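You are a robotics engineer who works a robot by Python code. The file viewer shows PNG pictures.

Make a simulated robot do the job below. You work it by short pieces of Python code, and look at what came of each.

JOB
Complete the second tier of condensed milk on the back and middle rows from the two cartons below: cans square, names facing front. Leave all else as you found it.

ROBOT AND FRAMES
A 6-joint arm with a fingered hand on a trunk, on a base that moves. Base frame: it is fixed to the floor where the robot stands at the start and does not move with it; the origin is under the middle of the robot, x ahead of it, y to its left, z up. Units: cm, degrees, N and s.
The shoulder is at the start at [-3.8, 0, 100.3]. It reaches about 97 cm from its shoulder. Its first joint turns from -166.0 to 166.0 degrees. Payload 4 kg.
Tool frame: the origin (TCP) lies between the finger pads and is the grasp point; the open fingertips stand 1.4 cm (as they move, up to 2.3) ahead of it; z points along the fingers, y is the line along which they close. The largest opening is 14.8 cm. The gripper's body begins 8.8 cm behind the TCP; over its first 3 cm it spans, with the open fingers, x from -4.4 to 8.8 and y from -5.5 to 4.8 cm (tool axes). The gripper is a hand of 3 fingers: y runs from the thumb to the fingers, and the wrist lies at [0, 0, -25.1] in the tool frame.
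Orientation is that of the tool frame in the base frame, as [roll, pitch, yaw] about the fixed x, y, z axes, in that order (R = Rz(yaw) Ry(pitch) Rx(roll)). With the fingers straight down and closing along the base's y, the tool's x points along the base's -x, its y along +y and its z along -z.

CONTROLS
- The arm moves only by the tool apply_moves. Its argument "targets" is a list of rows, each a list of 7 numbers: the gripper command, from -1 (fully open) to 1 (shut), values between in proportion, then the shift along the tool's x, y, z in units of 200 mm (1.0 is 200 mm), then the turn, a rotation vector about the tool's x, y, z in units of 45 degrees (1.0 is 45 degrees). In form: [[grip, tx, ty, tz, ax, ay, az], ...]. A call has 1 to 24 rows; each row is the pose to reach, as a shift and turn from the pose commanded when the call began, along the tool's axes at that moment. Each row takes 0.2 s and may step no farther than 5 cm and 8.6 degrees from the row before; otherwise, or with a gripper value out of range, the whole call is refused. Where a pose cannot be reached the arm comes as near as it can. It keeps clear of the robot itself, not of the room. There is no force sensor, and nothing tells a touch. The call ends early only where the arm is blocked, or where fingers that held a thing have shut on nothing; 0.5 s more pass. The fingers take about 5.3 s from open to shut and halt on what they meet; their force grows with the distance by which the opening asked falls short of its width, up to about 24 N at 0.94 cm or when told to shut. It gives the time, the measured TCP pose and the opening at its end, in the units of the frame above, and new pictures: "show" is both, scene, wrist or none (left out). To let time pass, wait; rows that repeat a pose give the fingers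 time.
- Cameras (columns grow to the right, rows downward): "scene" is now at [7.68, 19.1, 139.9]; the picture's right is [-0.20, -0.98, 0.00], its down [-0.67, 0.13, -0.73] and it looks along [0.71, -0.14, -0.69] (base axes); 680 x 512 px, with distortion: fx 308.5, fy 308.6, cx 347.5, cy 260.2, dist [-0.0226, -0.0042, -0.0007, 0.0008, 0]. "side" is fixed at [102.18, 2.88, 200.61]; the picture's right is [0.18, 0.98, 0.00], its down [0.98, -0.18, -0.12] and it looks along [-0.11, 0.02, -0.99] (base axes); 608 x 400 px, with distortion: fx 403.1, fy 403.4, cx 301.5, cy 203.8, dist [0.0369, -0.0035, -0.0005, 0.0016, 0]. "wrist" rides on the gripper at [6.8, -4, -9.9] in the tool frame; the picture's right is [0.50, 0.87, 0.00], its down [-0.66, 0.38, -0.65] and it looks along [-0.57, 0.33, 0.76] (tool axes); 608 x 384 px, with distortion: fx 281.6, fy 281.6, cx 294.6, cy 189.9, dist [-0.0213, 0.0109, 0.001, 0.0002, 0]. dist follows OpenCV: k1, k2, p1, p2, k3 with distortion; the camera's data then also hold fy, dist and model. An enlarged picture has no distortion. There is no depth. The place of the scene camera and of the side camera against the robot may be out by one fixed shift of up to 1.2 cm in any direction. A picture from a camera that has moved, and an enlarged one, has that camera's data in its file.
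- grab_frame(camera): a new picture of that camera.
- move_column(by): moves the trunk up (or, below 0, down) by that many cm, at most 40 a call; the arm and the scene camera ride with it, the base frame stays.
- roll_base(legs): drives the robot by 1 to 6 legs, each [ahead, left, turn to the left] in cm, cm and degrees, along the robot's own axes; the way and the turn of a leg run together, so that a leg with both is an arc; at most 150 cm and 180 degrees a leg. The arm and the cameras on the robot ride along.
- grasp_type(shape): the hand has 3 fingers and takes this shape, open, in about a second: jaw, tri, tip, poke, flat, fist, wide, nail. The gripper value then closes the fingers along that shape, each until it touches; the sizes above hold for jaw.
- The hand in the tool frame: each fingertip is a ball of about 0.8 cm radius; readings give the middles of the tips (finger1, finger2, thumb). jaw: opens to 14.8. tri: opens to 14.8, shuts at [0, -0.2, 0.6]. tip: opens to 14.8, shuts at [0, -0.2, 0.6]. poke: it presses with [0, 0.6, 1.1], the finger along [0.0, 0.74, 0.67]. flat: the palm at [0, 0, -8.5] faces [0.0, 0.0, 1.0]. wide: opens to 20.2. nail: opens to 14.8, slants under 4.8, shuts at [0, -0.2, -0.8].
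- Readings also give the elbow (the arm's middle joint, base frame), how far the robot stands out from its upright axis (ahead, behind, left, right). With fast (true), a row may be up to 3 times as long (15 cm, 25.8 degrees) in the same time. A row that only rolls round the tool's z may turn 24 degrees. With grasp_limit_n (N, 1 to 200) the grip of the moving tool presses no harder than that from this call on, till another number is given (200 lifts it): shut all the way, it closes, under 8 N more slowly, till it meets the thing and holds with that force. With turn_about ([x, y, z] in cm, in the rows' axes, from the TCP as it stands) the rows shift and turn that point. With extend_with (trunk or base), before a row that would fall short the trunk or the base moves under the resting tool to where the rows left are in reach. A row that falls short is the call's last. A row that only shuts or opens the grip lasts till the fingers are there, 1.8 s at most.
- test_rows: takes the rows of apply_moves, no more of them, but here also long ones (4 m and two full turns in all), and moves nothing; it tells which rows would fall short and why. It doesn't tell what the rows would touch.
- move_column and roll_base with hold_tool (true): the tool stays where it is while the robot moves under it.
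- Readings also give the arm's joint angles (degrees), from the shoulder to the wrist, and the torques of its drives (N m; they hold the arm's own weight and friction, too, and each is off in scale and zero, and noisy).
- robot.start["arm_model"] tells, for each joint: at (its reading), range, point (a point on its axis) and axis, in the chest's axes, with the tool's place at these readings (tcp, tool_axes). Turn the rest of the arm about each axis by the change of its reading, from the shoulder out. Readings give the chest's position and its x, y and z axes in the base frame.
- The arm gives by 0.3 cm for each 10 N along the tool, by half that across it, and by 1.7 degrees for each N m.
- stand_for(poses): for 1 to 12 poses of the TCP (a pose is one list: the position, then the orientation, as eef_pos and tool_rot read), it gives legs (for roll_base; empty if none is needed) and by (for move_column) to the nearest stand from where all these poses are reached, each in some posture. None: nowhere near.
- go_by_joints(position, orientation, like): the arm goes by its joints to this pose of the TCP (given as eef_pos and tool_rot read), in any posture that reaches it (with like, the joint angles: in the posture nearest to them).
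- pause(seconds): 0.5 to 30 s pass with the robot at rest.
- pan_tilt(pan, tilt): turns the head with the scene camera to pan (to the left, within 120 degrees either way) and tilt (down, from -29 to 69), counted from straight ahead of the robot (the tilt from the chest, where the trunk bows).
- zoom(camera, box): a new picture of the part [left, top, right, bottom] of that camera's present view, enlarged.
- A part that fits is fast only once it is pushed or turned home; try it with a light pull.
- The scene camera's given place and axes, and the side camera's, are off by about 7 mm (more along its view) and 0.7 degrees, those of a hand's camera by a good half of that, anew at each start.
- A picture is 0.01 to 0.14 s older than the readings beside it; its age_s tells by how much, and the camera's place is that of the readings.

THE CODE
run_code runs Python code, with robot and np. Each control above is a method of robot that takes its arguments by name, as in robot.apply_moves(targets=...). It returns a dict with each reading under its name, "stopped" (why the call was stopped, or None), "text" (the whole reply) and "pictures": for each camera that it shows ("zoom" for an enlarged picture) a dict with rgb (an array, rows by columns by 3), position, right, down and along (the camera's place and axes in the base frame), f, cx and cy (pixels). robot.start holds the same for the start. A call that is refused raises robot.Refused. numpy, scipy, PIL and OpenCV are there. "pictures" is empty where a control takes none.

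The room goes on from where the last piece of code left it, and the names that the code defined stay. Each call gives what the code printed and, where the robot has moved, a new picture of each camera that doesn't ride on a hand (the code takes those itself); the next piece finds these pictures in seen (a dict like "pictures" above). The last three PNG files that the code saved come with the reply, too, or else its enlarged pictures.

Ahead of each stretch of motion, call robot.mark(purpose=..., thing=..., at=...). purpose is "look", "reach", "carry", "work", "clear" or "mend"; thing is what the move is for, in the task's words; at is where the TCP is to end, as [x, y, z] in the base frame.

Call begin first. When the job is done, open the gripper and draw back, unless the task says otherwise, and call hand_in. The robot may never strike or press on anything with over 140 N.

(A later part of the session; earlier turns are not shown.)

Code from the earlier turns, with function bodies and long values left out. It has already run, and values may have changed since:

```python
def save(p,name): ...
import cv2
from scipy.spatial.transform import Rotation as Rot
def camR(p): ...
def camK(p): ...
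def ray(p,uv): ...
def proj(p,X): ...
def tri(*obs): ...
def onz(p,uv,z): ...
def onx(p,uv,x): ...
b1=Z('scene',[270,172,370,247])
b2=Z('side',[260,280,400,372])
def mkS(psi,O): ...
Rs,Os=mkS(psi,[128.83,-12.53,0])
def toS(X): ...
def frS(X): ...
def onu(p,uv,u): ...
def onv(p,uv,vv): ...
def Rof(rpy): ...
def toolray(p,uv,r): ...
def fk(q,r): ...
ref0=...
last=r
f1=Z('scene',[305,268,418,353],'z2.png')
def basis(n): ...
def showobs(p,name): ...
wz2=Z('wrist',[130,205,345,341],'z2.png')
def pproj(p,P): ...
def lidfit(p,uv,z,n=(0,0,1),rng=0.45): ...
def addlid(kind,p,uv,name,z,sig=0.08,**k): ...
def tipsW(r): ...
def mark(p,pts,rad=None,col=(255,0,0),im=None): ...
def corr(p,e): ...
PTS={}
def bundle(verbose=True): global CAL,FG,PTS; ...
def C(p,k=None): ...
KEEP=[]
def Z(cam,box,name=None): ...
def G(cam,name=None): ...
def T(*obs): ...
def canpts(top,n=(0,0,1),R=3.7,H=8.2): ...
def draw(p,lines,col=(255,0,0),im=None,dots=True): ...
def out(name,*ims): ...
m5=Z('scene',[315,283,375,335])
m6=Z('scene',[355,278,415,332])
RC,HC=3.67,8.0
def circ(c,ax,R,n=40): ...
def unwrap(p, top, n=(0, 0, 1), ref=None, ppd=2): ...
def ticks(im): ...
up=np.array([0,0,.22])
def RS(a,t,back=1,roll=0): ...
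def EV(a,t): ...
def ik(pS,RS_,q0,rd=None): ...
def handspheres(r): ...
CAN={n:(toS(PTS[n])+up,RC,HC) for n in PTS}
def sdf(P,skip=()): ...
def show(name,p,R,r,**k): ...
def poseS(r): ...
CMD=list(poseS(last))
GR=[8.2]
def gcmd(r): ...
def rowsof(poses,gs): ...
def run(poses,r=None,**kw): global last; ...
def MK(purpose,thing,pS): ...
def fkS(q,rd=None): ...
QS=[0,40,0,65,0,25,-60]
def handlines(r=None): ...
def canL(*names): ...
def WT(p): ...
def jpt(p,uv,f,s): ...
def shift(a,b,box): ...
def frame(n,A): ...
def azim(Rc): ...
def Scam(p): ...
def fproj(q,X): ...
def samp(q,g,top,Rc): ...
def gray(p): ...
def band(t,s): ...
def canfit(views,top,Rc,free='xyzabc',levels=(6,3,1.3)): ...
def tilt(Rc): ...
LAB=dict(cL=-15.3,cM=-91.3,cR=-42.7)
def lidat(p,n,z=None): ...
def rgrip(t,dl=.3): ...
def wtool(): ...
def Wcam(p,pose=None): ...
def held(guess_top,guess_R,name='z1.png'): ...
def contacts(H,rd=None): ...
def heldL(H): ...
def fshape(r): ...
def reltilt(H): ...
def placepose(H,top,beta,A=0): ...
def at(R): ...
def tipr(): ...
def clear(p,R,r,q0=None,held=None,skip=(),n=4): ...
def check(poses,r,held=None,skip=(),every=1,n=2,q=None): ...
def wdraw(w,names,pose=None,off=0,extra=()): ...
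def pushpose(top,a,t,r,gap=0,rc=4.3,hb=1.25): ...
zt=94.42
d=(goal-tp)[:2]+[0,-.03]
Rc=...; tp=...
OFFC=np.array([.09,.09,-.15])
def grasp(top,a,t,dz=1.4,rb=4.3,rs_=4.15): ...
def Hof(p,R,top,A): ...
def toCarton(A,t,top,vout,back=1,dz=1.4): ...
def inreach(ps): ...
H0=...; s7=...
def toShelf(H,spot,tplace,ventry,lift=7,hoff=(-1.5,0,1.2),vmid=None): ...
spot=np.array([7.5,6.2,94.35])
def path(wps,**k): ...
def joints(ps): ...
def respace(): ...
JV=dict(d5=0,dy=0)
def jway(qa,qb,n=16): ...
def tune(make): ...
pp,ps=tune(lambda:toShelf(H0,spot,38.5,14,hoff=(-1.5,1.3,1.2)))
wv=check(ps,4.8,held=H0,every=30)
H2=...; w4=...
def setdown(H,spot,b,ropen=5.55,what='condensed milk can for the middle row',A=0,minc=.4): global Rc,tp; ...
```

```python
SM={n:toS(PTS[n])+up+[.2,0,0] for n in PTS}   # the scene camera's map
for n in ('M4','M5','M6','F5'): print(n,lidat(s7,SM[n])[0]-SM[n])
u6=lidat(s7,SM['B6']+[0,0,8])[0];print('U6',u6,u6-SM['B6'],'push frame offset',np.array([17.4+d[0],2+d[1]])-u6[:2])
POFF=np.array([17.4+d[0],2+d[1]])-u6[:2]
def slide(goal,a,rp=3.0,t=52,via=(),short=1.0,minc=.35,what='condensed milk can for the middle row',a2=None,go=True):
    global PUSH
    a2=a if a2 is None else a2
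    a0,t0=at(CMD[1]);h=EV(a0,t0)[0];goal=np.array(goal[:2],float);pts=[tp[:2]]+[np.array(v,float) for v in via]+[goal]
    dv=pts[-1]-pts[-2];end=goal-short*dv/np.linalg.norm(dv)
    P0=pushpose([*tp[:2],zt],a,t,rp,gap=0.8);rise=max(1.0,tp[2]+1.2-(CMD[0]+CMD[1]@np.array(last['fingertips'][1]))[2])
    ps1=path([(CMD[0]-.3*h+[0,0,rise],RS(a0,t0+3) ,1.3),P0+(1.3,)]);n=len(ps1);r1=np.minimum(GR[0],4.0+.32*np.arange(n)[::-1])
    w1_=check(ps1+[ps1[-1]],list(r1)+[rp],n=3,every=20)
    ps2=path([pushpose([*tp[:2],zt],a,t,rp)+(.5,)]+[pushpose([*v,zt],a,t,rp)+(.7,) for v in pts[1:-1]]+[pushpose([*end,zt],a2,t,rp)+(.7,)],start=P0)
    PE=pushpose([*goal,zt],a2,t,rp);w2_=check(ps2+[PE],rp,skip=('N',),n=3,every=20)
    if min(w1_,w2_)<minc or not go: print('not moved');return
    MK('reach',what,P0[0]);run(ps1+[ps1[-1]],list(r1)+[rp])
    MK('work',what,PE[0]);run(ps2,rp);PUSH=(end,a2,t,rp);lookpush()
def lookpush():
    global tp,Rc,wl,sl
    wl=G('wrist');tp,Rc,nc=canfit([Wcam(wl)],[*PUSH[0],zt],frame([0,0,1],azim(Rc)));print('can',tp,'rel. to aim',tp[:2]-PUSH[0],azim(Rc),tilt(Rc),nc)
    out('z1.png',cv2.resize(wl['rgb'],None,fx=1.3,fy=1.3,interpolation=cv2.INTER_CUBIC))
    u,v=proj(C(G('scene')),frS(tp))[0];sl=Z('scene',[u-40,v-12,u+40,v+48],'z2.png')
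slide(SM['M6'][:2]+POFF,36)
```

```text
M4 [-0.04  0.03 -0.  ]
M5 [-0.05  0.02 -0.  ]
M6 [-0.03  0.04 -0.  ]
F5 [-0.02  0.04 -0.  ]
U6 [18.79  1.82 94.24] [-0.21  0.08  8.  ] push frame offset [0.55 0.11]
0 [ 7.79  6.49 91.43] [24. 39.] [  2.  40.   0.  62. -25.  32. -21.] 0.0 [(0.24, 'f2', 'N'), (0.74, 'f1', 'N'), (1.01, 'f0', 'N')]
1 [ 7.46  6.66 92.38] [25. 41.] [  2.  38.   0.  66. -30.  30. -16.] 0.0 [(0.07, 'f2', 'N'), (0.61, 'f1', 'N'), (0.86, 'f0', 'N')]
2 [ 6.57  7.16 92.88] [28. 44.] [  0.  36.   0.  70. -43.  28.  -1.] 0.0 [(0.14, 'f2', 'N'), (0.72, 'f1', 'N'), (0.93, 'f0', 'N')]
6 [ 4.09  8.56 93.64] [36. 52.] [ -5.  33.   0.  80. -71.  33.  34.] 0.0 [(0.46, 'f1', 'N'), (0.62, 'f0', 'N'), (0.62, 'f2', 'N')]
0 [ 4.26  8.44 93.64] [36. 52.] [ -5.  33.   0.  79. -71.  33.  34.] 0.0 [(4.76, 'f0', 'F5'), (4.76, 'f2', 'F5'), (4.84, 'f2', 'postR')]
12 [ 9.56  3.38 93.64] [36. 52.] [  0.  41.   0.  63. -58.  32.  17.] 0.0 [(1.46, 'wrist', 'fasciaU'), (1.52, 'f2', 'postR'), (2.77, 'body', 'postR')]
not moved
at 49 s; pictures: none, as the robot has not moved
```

```python
for n in SM: SM[n]=SM[n]+[-.04,.03,0]
def slide(goal,a,rp=3.0,t=52,via=(),short=1.0,minc=.35,what='condensed milk can for the middle row',a2=None,go=True):
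    global PUSH
    a2=a if a2 is None else a2
    a0,t0=at(CMD[1]);h=EV(a0,t0)[0];l=np.cross([0,0,1],h);goal=np.array(goal[:2],float);pts=[tp[:2]]+[np.array(v,float) for v in via]+[goal]
    dv=pts[-1]-pts[-2];end=goal-short*dv/np.linalg.norm(dv)
    P0=pushpose([*tp[:2],zt],a,t,rp,gap=0.8);rise=max(1.0,tp[2]+1.2-(CMD[0]+CMD[1]@np.array(last['fingertips'][1]))[2]);dl=l*((tp-CMD[0])@l)
    ps1=path([(CMD[0]+dl+[0,0,rise*.35],RS(a0,t0+1),1.3),(CMD[0]-.3*h+dl+[0,0,rise],RS(a0,t0+3),1.3),P0+(1.3,)]);n=len(ps1);r1=np.minimum(GR[0],4.0+.32*np.arange(n)[::-1])
    w1_=check(ps1+[ps1[-1]],list(r1)+[rp],n=3,every=20)
    ps2=path([pushpose([*tp[:2],zt],a,t,rp)+(.5,)]+[pushpose([*v,zt],a,t,rp)+(.7,) for v in pts[1:-1]]+[pushpose([*end,zt],a2,t,rp)+(.7,)],start=P0)
    PE=pushpose([*goal,zt],a2,t,rp);w2_=check(ps2+[PE],rp,skip=('N',),n=3,every=20)
    if min(w1_,w2_)<minc or not go: print('not moved');return
    MK('reach',what,P0[0]);run(ps1+[ps1[-1]],list(r1)+[rp])
    MK('work',what,PE[0]);run(ps2,rp);PUSH=(end,a2,t,rp);lookpush()
slide(SM['M6'][:2]+POFF,36)
```

```text
0 [ 7.75  6.27 91.38] [24. 39.] [  2.  40.   0.  62. -25.  32. -22.] 0.0 [(0.44, 'f2', 'N'), (0.76, 'f1', 'N'), (0.78, 'f0', 'N')]
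1 [ 7.37  6.3  92.33] [25. 41.] [  2.  38.   0.  66. -30.  30. -17.] 0.0 [(0.4, 'f2', 'N'), (0.49, 'f0', 'N'), (0.61, 'f1', 'N')]
2 [ 6.5   6.88 92.86] [28. 44.] [  0.  36.   0.  71. -42.  28.  -2.] 0.0 [(0.35, 'f2', 'N'), (0.65, 'f0', 'N'), (0.69, 'f1', 'N')]
6 [ 4.09  8.56 93.64] [36. 52.] [ -5.  33.   0.  80. -71.  33.  34.] 0.0 [(0.46, 'f1', 'N'), (0.62, 'f0', 'N'), (0.62, 'f2', 'N')]
0 [ 4.26  8.44 93.64] [36. 52.] [ -5.  33.   0.  79. -71.  33.  34.] 0.0 [(4.76, 'f0', 'F5'), (4.76, 'f2', 'F5'), (4.84, 'f2', 'postR')]
12 [ 9.52  3.41 93.64] [36. 52.] [  0.  41.   0.  63. -58.  32.  17.] 0.0 [(1.49, 'wrist', 'fasciaU'), (1.5, 'f2', 'postR'), (2.79, 'body', 'postR')]
t 52.1 at [ 4.07  8.6  93.45] err [-0.02  0.04 -0.19] [-0.01  0.23 -0.06] w 4.38 tips r [2.71 2.82 2.77] z [0.59 0.54 0.55] q [-4.7, 32.6, 0.0, 79.4, -70.7, 33.4, 34.1] chest [53.58, -2.08, 101.0]
t 54.8 at [ 8.77  4.1  93.54] err [-0.03 -0.02 -0.1 ] [-0.02  0.31 -0.12] w 4.43 tips r [2.97 2.97 3.06] z [0.55 0.57 0.57] q [-0.3, 40.0, 0.0, 64.9, -59.2, 32.6, 18.7] chest [53.58, -2.08, 101.0]
can [11.26  2.36 94.44] rel. to aim [ 0.08 -0.03] 0.30538662278861417 [ 0.17 -0.2 ] [0.86]
at 55 s; pictures: scene, side, z1.png, z2.png
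```

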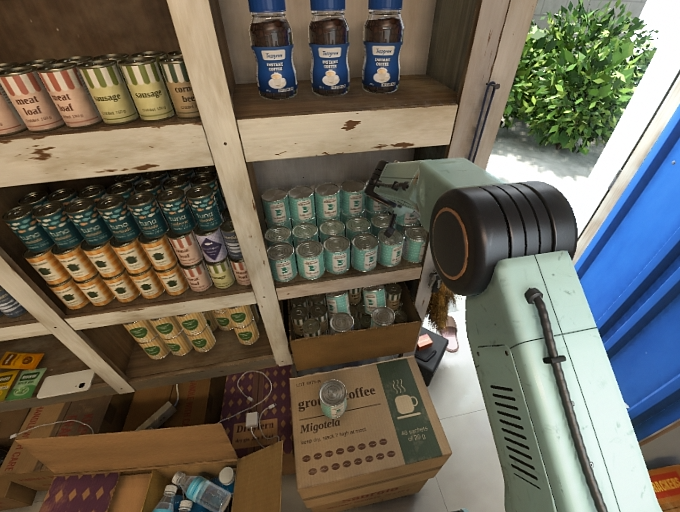

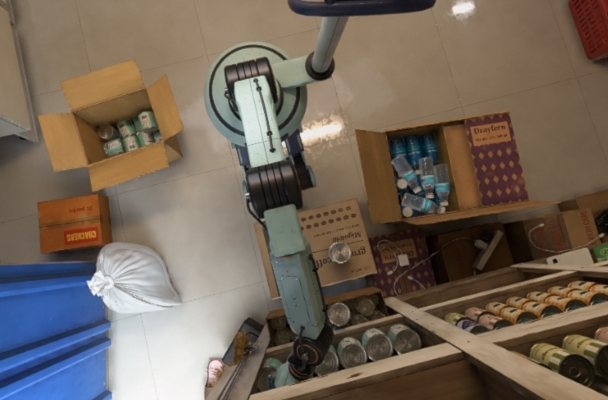

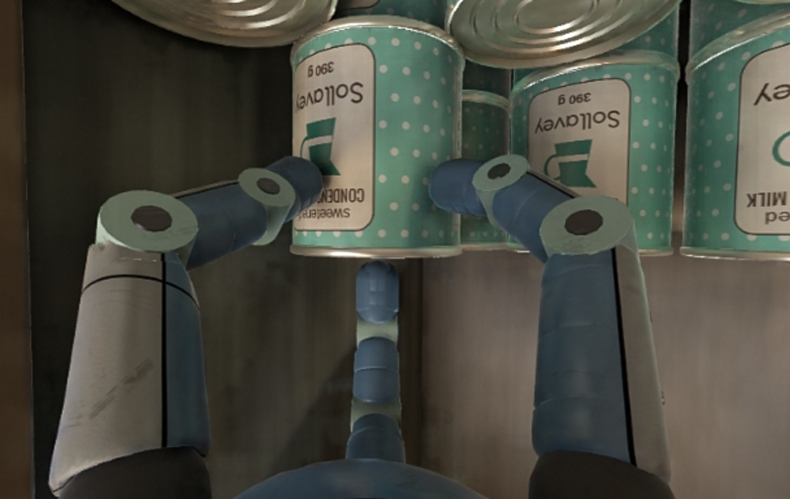

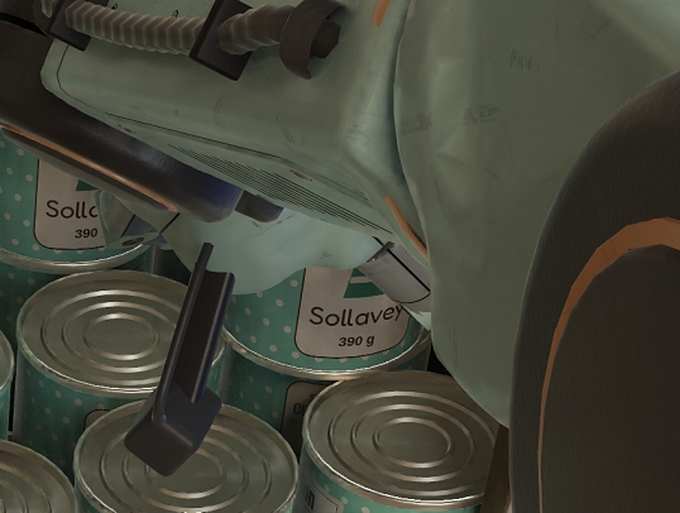

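```python
for n,p in dict(U1=[18.81,39.38],U2=[18.83,32.02],U3=[18.74,24.44],U4=[19.04,16.88],U5=[18.86,9.3]).items(): SM[n]=np.r_[p,94.26]
SM['U6']=u6
def remaining(name,refs):
    g=np.r_[PUSH[0]-POFF,94.24]
    ts,_,nc=canfit([Scam(sl)],g,frame([0,0,1],azim(Rc)),'xy',levels=(3,1.3));print('scene: to go',(SM[name]-ts)[:2],nc)
    out('z2.png',draw(sl,[canpts(frS(SM[name]),R=RC)[0]],(0,0,255),im=draw(sl,canpts(frS(ts),R=RC,H=HC)[1:])))
    for n in refs:
        t5,_,nc=canfit([Wcam(wl)],SM[n]+np.r_[POFF,.2],frame([0,0,1],LAB[n]),'xyz',levels=(3,1.3));print('wrist',n,'offset',t5-SM[n],'to go',(SM[name]+t5-SM[n]-tp)[:2],nc)
remaining('M6',['U5'])
```

```text
scene: to go [ 0.56 -0.77] [0.42]
wrist U5 offset [0.46 0.07 0.22] to go [ 0.54 -0.71] [0.61]
at 55 s; pictures: z2.png
```

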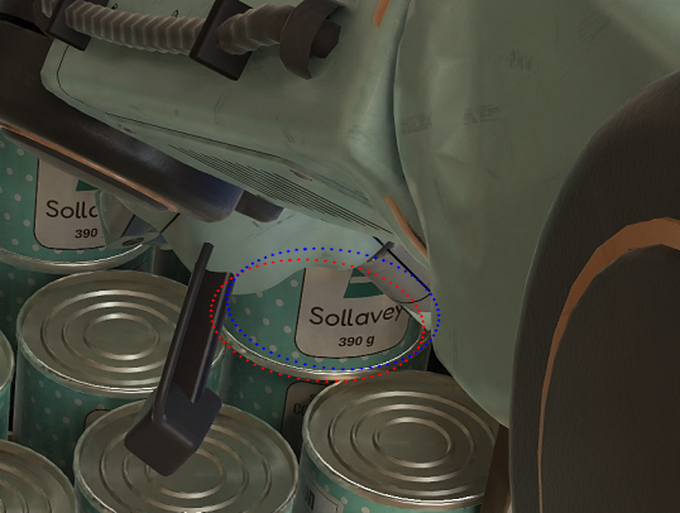

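```python
def finish(dxy,name,a=None):
    global PUSH
    end,a2,t_,rp_=PUSH;end=end+np.array(dxy);a2=a2 if a is None else a
    run(path([pushpose([*end,zt],a2,t_,rp_)+(.5,)]),rp_);PUSH=(end,a2,t_,rp_)
    CAN.pop('N',None);CAN[name]=(np.r_[end-[.2,-.1],94.46],RC,HC)
finish([.58,-.73],'N6');POFF=np.array([.43,.09])
_grasp=grasp
def grasp(top,a,t,dz=1.4):
    if t>=49: return np.array(top)+.63*EV(a,t)[0]-[0,0,3.16]
    return _grasp(top,a,t,dz)
A=LAB['cL']+8;t=50
pg,Rg,ps=tune(lambda:toCarton(A,t,CAN['cL'][0]+OFFC,13))
rs=np.clip(GR[0]+0.28*(np.arange(len(ps))-2),GR[0],5.9)
wv=check(ps,rs,every=5,skip=('N6',))
if wv>.45:
    MK('clear','condensed milk can for the middle row',ps[4][0])
    MK('reach','condensed milk can on the coffee carton',pg)
    run(ps+[ps[-1]],list(rs)+[.8])
    H0=held(CAN['cL'][0]+OFFC-[.9,0,-.3],frame([-.16,0,1],LAB['cL']));contacts(H0)
    s7=Z('scene',[350,165,440,250],'z2.png');x=lidat(s7,SM['M6']+[0,0,8])[0];print('N6',x-SM['M6'],lidat(s7,SM['M4'])[0]-SM['M4']);SM['N6']=x
```

```text
t 55.8 at [ 9.41  3.39 93.48] err [ 0.03  0.01 -0.16] [-0.02  0.31 -0.12] w 4.43 tips r [2.97 2.97 2.87] z [0.55 0.57 0.61] q [0.3, 41.0, 0.0, 62.9, -57.6, 32.6, 16.6] chest [53.58, -2.07, 100.99]
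d5 0 good [np.float64(-0.8), np.float64(-0.4), np.float64(-0.0)] rows 23
0 [ 8.49  4.03 93.73] [36. 52.] [ -0.  39.   0.  66. -60.  32.  20.] 0.0 [(1.26, 'f2', 'postR'), (2.18, 'wrist', 'fasciaU')]
5 [-4.49 14.41 92.21] [19. 45.] [ -6.  19.   0. 102. -75.  18.  32.] 0.0 [(4.85, 'f0', 'F4'), (7.14, 'f0', 'F3')]
10 [-12.03  28.86  78.4 ] [-20.  34.] [-11.  28.   0. 111. -50.  -5.   7.] 0.0 [(4.88, 'f1', 'fasciaL'), (6.63, 'f1', 'F2')]
15 [-22.73  34.38  67.01] [-19.  48.] [-21.  45.   0. 130.   4. -53. -49.] 0.0 [(4.2, 'f2', 'cL'), (7.96, 'f0', 'cL')]
20 [-23.34  31.16  57.41] [-7. 50.] [-21.  62.   0. 122.  14. -66. -60.] 0.0 [(0.83, 'f2', 'cL'), (0.98, 'f0', 'cL')]
22 [-22.85  31.22  55.09] [-7. 50.] [-21.  66.   0. 118.  14. -65. -61.] 0.0 [(0.73, 'f2', 'cL'), (0.88, 'f1', 'cL')]
t 62.7 at [-22.78  31.21  55.05] err [ 0.07 -0.01 -0.04] [-0.53  0.68  0.11] w 7.37 tips r [4.78 3.77 4.46] z [0.54 0.36 0.58] q [-20.8, 65.4, 0.0, 118.6, 13.8, -64.3, -61.2] chest [53.56, -2.09, 101.0]
can top [-24.39  31.11  58.44] name -14.7 tilt [-8.81 -2.42] [0.92]
 tip 0 ahead -0.36 left 4.07 up -5.45 radius 4.09
 tip 1 ahead 4.08 left 0.03 up -1.36 radius 4.08
 tip 2 ahead -0.19 left -4.09 up -5.36 radius 4.09
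 relative tilt 40.93541434548064
N6 [0.03 0.18 8.  ] [-0.    0.01 -0.  ]
at 63 s; pictures: scene, side, z1.png, z2.png
```

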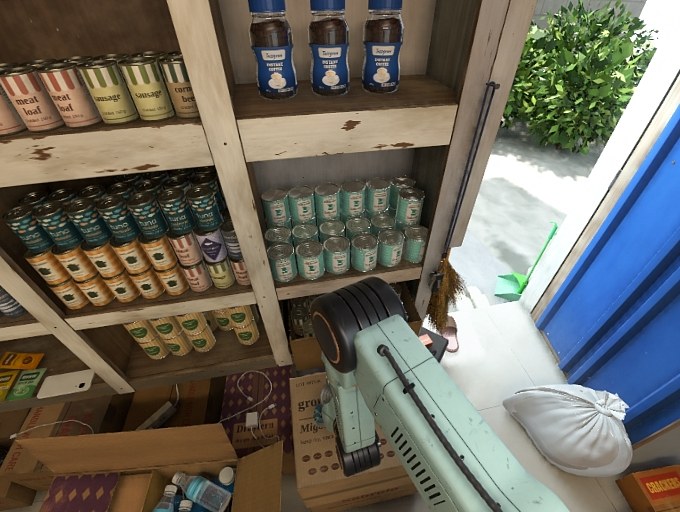

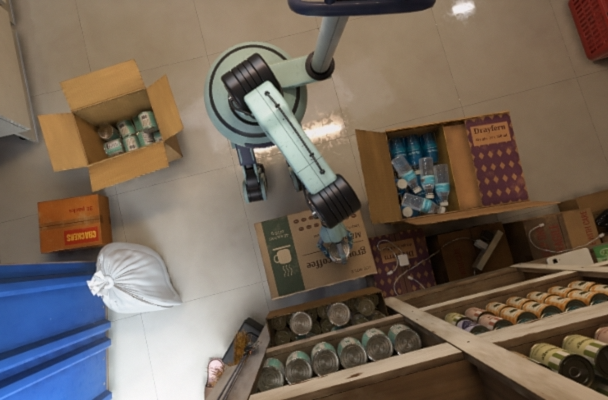

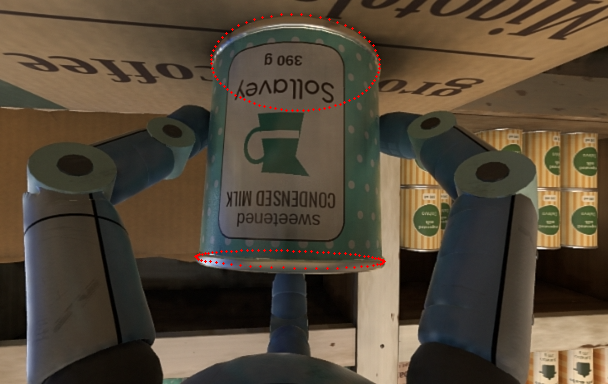

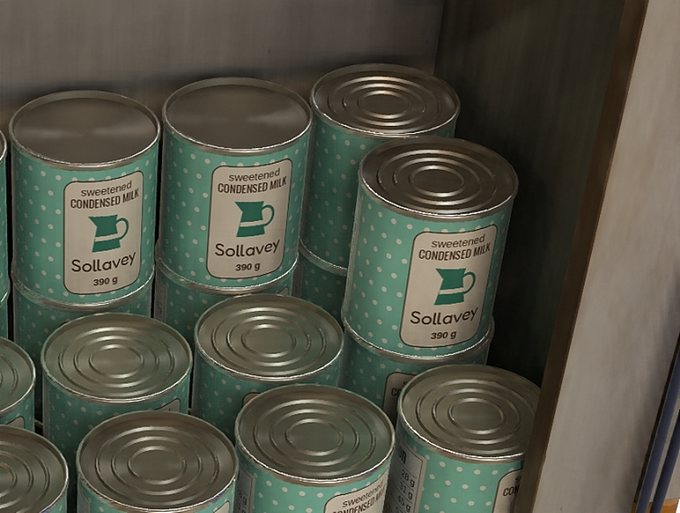

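```python
CAN.pop('cL');LAB['N6']=0.3
def carry(H,spot,tpl,ventry,hoff=(-1.3,.3,1.2),vmid=None,lift=7,what='condensed milk can for the middle row',minc=.6):
    global H2,w4
    pp,ps=tune(lambda:toShelf(H,spot,tpl,ventry,hoff=hoff,vmid=vmid,lift=lift))
    wv=check(ps,4.8,held=H,every=30)
    if wv<minc: print('not moved');return False
    MK('carry',what,pp);run(ps,0.8)
    H2=held(CMD[0]+CMD[1]@H[0],CMD[1]@H[1],None);contacts(H2);w4=KEEP[-1]
    out('z3.png',wdraw(w4,[n for n in CAN if n[0] in 'UMFN' and abs(CAN[n][0][1]-spot[1])<12]));return True
spot=np.array([8.8,10.4,94.25])
if carry(H0,spot,41,13):
    rt=reltilt(H2)
    if 28<rt<43: setdown(H2,spot,max(0,40.5-rt))
```

```text
d5 0 good [np.float64(-0.4), np.float64(-0.0)] rows 21
0 [-22.85  31.22  56.39] [-7. 50.] [-21.  64.   0. 120.  14. -65. -61.] 0.0 [(0.92, 'can', 'coffee'), (2.95, 'f0', 'coffee')]
20 [ 8.46 10.41 91.9 ] [ 9. 41.] [  2.  38.   0.  66.  -9.  24. -49.] 0.0 [(0.99, 'can', 'F5'), (1.0, 'can', 'M5')]
t 67.4 at [ 8.49 10.69 91.68] err [ 0.03  0.28 -0.22] [-0.01  0.26 -0.24] w 7.23 tips r [4.83 3.16 4.67] z [0.52 0.39 0.51] q [2.0, 37.7, 0.0, 66.5, -9.9, 24.2, -47.8] chest [53.61, -2.07, 101.0]
can top [ 6.54 10.81 95.19] name -2.3 tilt [-8.53  2.67] [0.96]
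 tip 0 ahead -0.44 left 4.04 up -5.34 radius 4.06
 tip 1 ahead 4.31 left -0.25 up -2.21 radius 4.32
 tip 2 ahead -0.33 left -4.08 up -5.26 radius 4.09
 relative tilt 32.15093160358609
0 [ 9.06 10.3  92.  ] [ 9. 41.] [  2.  39.   0.  64.  -8.  26. -48.] 0.0 [(1.32, 'f1', 'U5'), (1.95, 'f2', 'N6'), (2.3, 'wrist', 'fasciaU')]
4 [ 9.51 10.22 91.39] [ 9. 41.] [  2.  40.   0.  62.  -8.  26. -47.] 0.0 [(0.36, 'f1', 'U5'), (1.54, 'f2', 'N6'), (1.84, 'f0', 'M4')]
too tight
at 67 s; pictures: scene, side, z3.png
```

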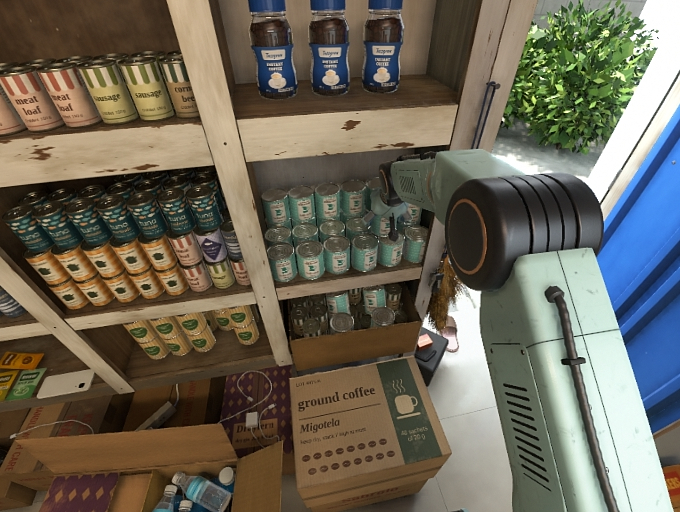

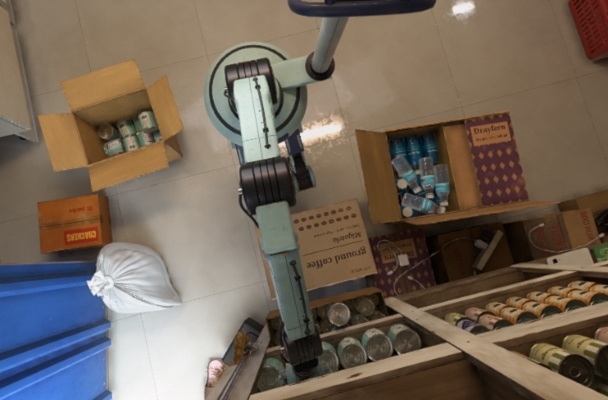

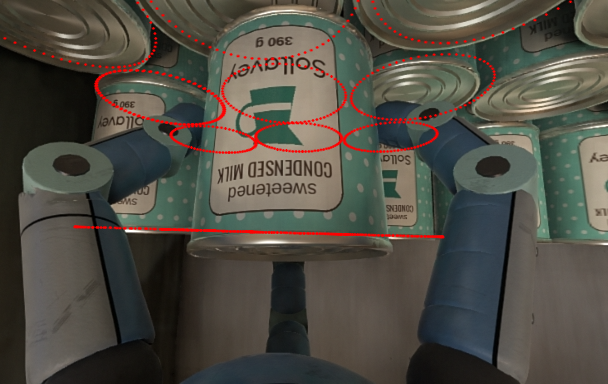

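```python
setdown(H2,np.array([8.25,10.3,94.3]),6.5)
if abs(tilt(Rc)).max()<1.5 and 'N' in CAN:
    slide(SM['M5'][:2]+POFF+[0,.03],10,rp=3.2,t=48)
    remaining('M5',['N6','U4'])
```

```text
0 [ 8.92 10.19 91.95] [ 9. 39.] [  3.  39.   0.  63.  -7.  28. -49.] 0.0 [(1.37, 'f1', 'U5'), (1.93, 'wrist', 'fasciaU'), (2.04, 'f2', 'N6')]
4 [ 9.12 10.09 91.29] [ 9. 39.] [  3.  40.   0.  61.  -7.  29. -49.] 0.0 [(0.64, 'f1', 'U5'), (1.81, 'f0', 'M4'), (1.83, 'f2', 'N6')]
t 68.4 at [ 9.22 10.19 91.27] err [ 0.1   0.1  -0.02] [-0.33 -0.04 -0.08] w 7.28 tips r [4.87 3.16 4.67] z [0.52 0.39 0.51] q [2.6, 40.4, 0.0, 61.1, -7.1, 28.8, -48.5] chest [53.6, -2.07, 101.0]
[0.43, -32.2, -1.4, -8.67, -0.07, -0.53, 0.03]
t 69.6 at [ 9.08 10.03 91.14] err [-0.04 -0.06 -0.15] [-0.4  -0.11  0.02] w 9.46 tips r [5.65 5.56 5.64] z [0.53 0.5  0.51] q [2.6, 40.4, 0.0, 61.2, -7.1, 28.8, -48.5] chest [53.58, -2.08, 101.0]
stands [ 7.88 10.35 94.42] 1.1641247555600456 [ 0.2  -0.25] [0.95]
0 [ 9.01 10.15 91.81] [ 9. 40.] [  3.  39.   0.  63.  -7.  27. -48.] 0.0 [(0.49, 'f0', 'N'), (0.52, 'f2', 'N'), (0.9, 'f1', 'U5')]
1 [ 8.42 10.27 92.57] [ 9. 42.] [  2.  37.   0.  67. -10.  23. -46.] 0.0 [(0.35, 'f2', 'N'), (0.37, 'f0', 'N'), (1.08, 'f1', 'N')]
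2 [ 7.29 10.47 92.94] [ 9. 44.] [  2.  34.   0.  73. -14.  19. -42.] 0.0 [(0.41, 'f2', 'N'), (0.44, 'f0', 'N'), (0.86, 'f1', 'N')]
6 [ 4.51 10.94 93.66] [10. 48.] [  1.  28.   0.  85. -37.  10. -18.] 0.0 [(0.58, 'f1', 'N'), (0.6, 'f0', 'N'), (0.6, 'f2', 'N')]
0 [ 4.71 10.91 93.66] [10. 48.] [  1.  29.   0.  84. -36.  10. -19.] 0.0 [(4.62, 'f2', 'postR'), (4.75, 'f0', 'F4'), (4.75, 'f2', 'F5')]
8 [ 9.29  9.82 93.66] [10. 48.] [  2.  36.   0.  71. -20.  15. -36.] 0.0 [(1.85, 'f2', 'N6'), (2.84, 'f1', 'U5'), (3.34, 'f1', 'N6')]
t 72.4 at [ 4.56 10.95 93.57] err [ 0.06  0.   -0.09] [-0.28  0.11  0.07] w 4.75 tips r [3.06 3.22 3.22] z [0.54 0.57 0.55] q [1.4, 28.4, 0.0, 84.9, -36.9, 9.8, -18.0] chest [53.59, -2.08, 101.0]
t 74.6 at [ 8.28  9.96 93.4 ] err [-0.04 -0.1  -0.26] [-0.28  0.11  0.07] w 4.63 tips r [3.14 3.22 3.21] z [0.6  0.57 0.69] q [2.2, 34.3, 0.0, 73.8, -22.0, 14.0, -33.5] chest [53.57, -2.08, 100.99]
can [11.09  9.63 94.5 ] rel. to aim [0.18 0.03] 0.6917652299257432 [ 0.31 -0.11] [0.85]
scene: to go [ 0.85 -0.26] [0.38]
wrist N6 offset [0.51 0.1  0.25] to go [ 0.87 -0.29] [0.57]
wrist U4 offset [0.41 0.13 0.29] to go [ 0.77 -0.26] [0.4]
at 75 s; pictures: scene, side, z1.png, z2.png
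```

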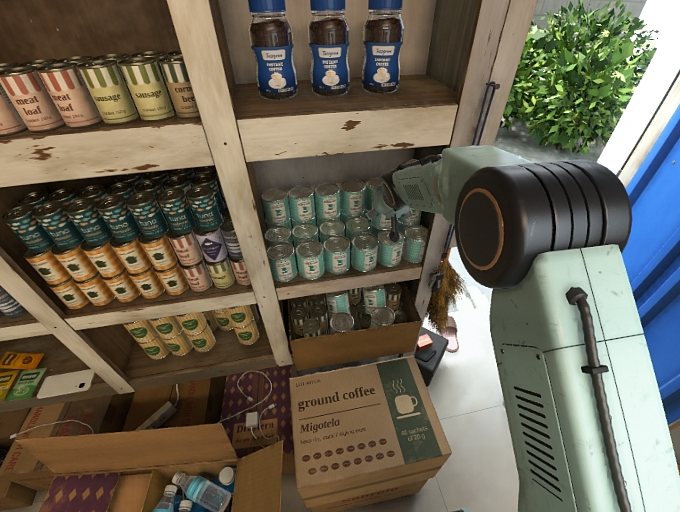

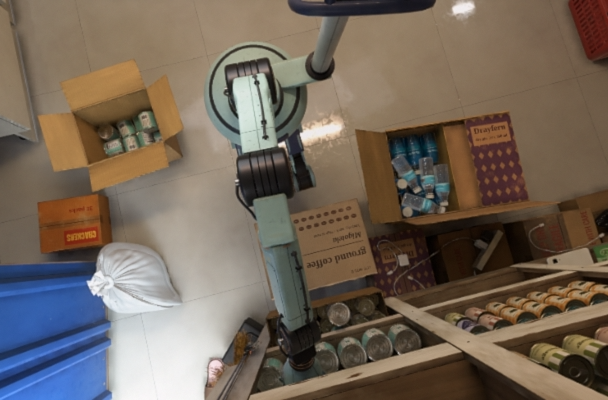

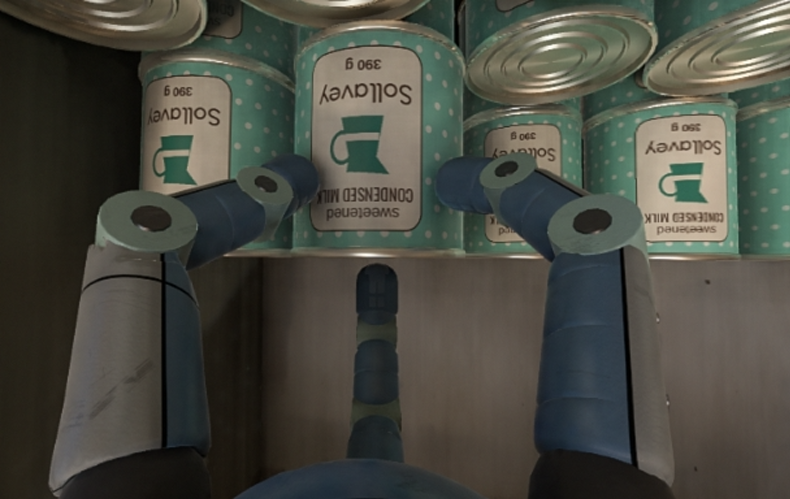

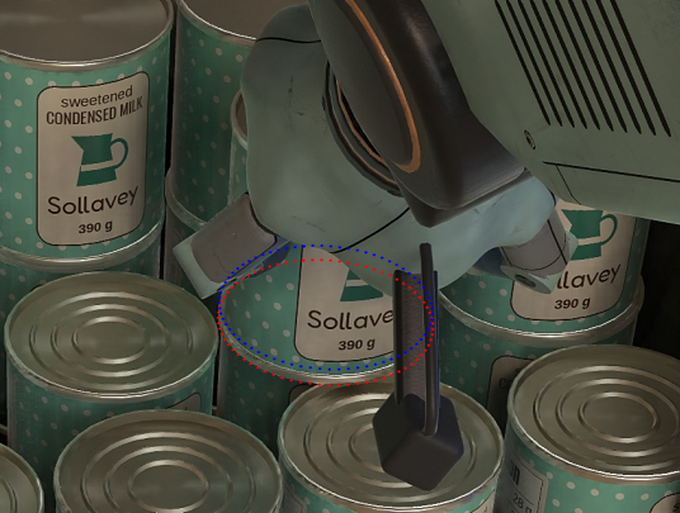

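```python
finish([.82,-.2],'N5');LAB['N5']=.7
LEAN={}
for n,top,A0,ps_ in (('lL',[5.84,24.67,63.44],48,(m5,ref0['beefL'])),('lR',[6.33,12.14,62.8],40,(m6,ref0['beefR']))):
    best=None
    for dA in (-8,0,8):
        nn=np.array([np.sin(np.radians(33)),0,np.cos(np.radians(33))]);R0c=frame(nn,0)@Rot.from_euler('z',-(A0+dA),degrees=True).as_matrix()
        o=canfit([Scam(p) for p in ps_],top,R0c)
        if best is None or sum(o[2])>sum(best[2]): best=o
    print(n,best[0],best[1][:,2],np.degrees(np.arccos(best[1][2,2])),azim(best[1]),best[2]);LEAN[n]=best[:2]
    b=canpts(best[0],best[1][:,2],RC,HC)[1];print(' lowest',b[b[:,2].argmin()],'frontmost',b[b[:,0].argmin()])
L=sum([canpts(frS(v[0]),Rs@v[1][:,2],RC,HC) for v in LEAN.values()],[])
out('z1.png',draw(f1,L),draw(wz2,L))
sb=Z('side',[283,290,360,341]);L2=[frS(np.array([[u,v,62.0] for v in np.arange(3,35,.4)])) for u in(-8.0,-8.5)]+[canpts(PTS[n]+up,R=RC)[0] for n in('bL','bR')]
out('z2.png',cv2.resize(draw(b2,L2),None,fx=2,fy=2,interpolation=cv2.INTER_CUBIC))
```

```text
t 76.1 at [ 9.11  9.81 93.54] err [-0.03 -0.05 -0.12] [-0.28  0.11  0.07] w 4.83 tips r [3.16 3.22 3.21] z [0.61 0.57 0.59] q [2.2, 35.6, 0.0, 71.1, -19.8, 15.4, -35.8] chest [53.58, -2.08, 100.99]
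lL [ 6.8  24.65 62.66] [0.53 0.04 0.85] 32.28515152784646 51.42591454789134 [0.73, 0.57]
 lowest [ 5.63 24.68 53.94] frontmost [-0.56 24.36 57.86]
lR [ 6.58 12.1  62.59] [0.55 0.01 0.83] 33.46948196404757 41.97063213053062 [0.84, 0.72]
 lowest [ 5.24 11.99 53.9 ] frontmost [-0.89 11.99 57.94]
at 76 s; pictures: scene, side, z1.png, z2.png
```

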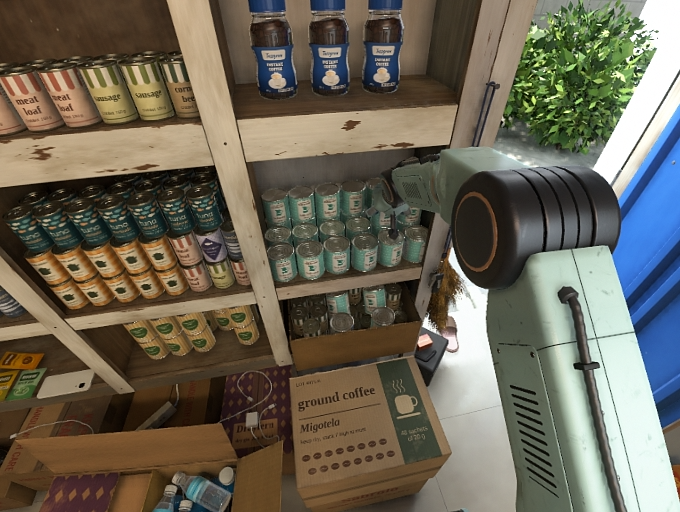

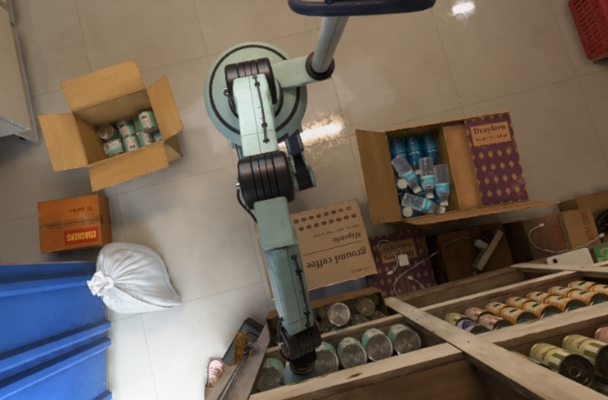

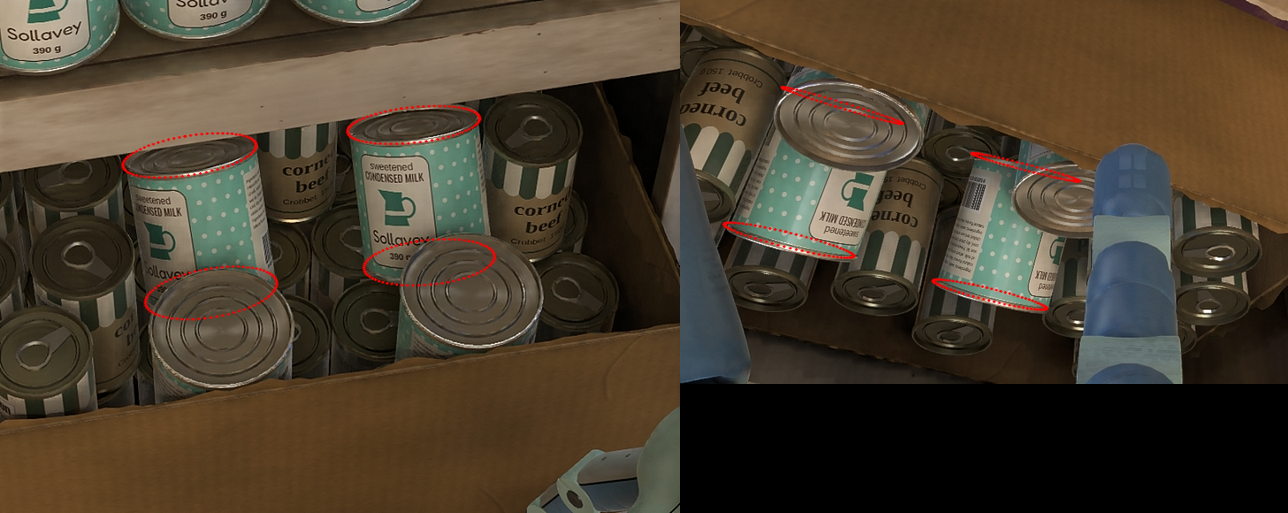

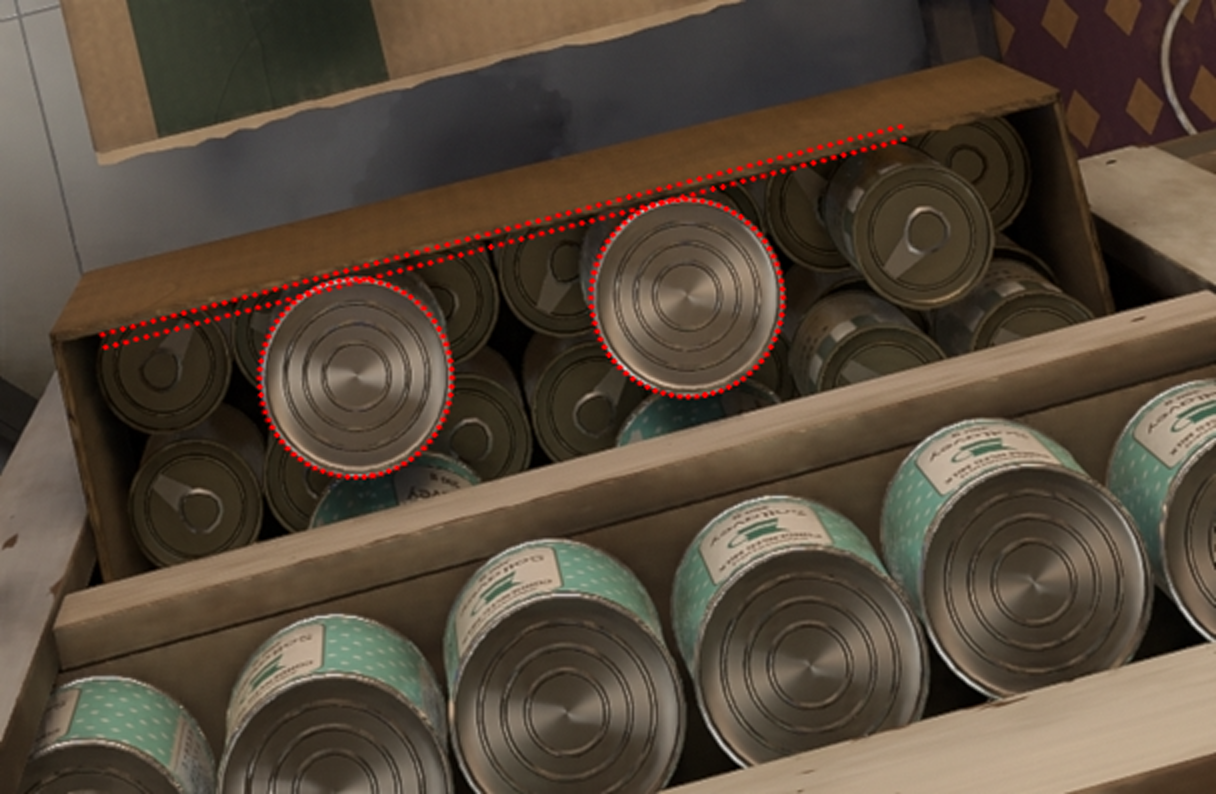

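```python
def edge(obs,vs=(6,12,25,34)):
    for v in vs:
        A_=[];b_=[]
        for p,uv1,uv2 in obs:
            q=Scam(p);o,d1=ray(q,uv1);_,d2=ray(q,uv2);n=np.cross(d1,d2);n/=np.linalg.norm(n);A_.append(n[[0,2]]);b_.append(n@o-n[1]*v)
        x=np.linalg.lstsq(np.array(A_),np.array(b_),rcond=None)[0];print('  v',v,'u,z',x,np.array(A_)@x-b_)
print('rail bottom');edge([(b2,(31,299),(607.5,146.5)),(f1,(0,171),(679,67)),(b1,(0,152),(641,66))])
print('rail top');edge([(b2,(27.5,313.5),(607.5,161)),(f1,(0,108),(600,12))])
print('wall top');edge([(b2,(27,168),(528,46)),(f1,(0,428),(679,325)),(b1,(53,358),(665,276)),(wz2,(0,22),(607,210))])
LL=[frS(np.array([[u,v,z] for v in np.arange(1,41,.5)])) for u,z in((-2.0,73.3),(-2.0,78.2),(-8.5,62))]
out('z1.png',draw(f1,LL),draw(b1,LL));out('z2.png',draw(b2,LL),draw(wz2,LL))
```

```text
rail bottom
  v 6 u,z [-1.6  73.18] [ 0.01  0.03 -0.02]
  v 12 u,z [-1.61 73.2 ] [ 0.01  0.02 -0.01]
  v 25 u,z [-1.64 73.22] [ 0.    0.01 -0.01]
  v 34 u,z [-1.66 73.24] [ 0.  0. -0.]
rail top
  v 6 u,z [-1.71 78.05] [ 0. -0.]
  v 12 u,z [-1.68 77.91] [ 0. -0.]
  v 25 u,z [-1.61 77.59] [ 0. -0.]
  v 34 u,z [-1.57 77.37] [ 0. -0.]
wall top
  v 6 u,z [-8.75 62.05] [ 0.03  0.04 -0.2  -0.19]
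  v 12 u,z [-8.63 61.98] [ 0.05  0.09 -0.09 -0.04]
  v 25 u,z [-8.38 61.84] [0.08 0.21 0.15 0.29]
  v 34 u,z [-8.2  61.74] [0.11 0.3  0.31 0.51]
at 76 s; pictures: z1.png, z2.png
```

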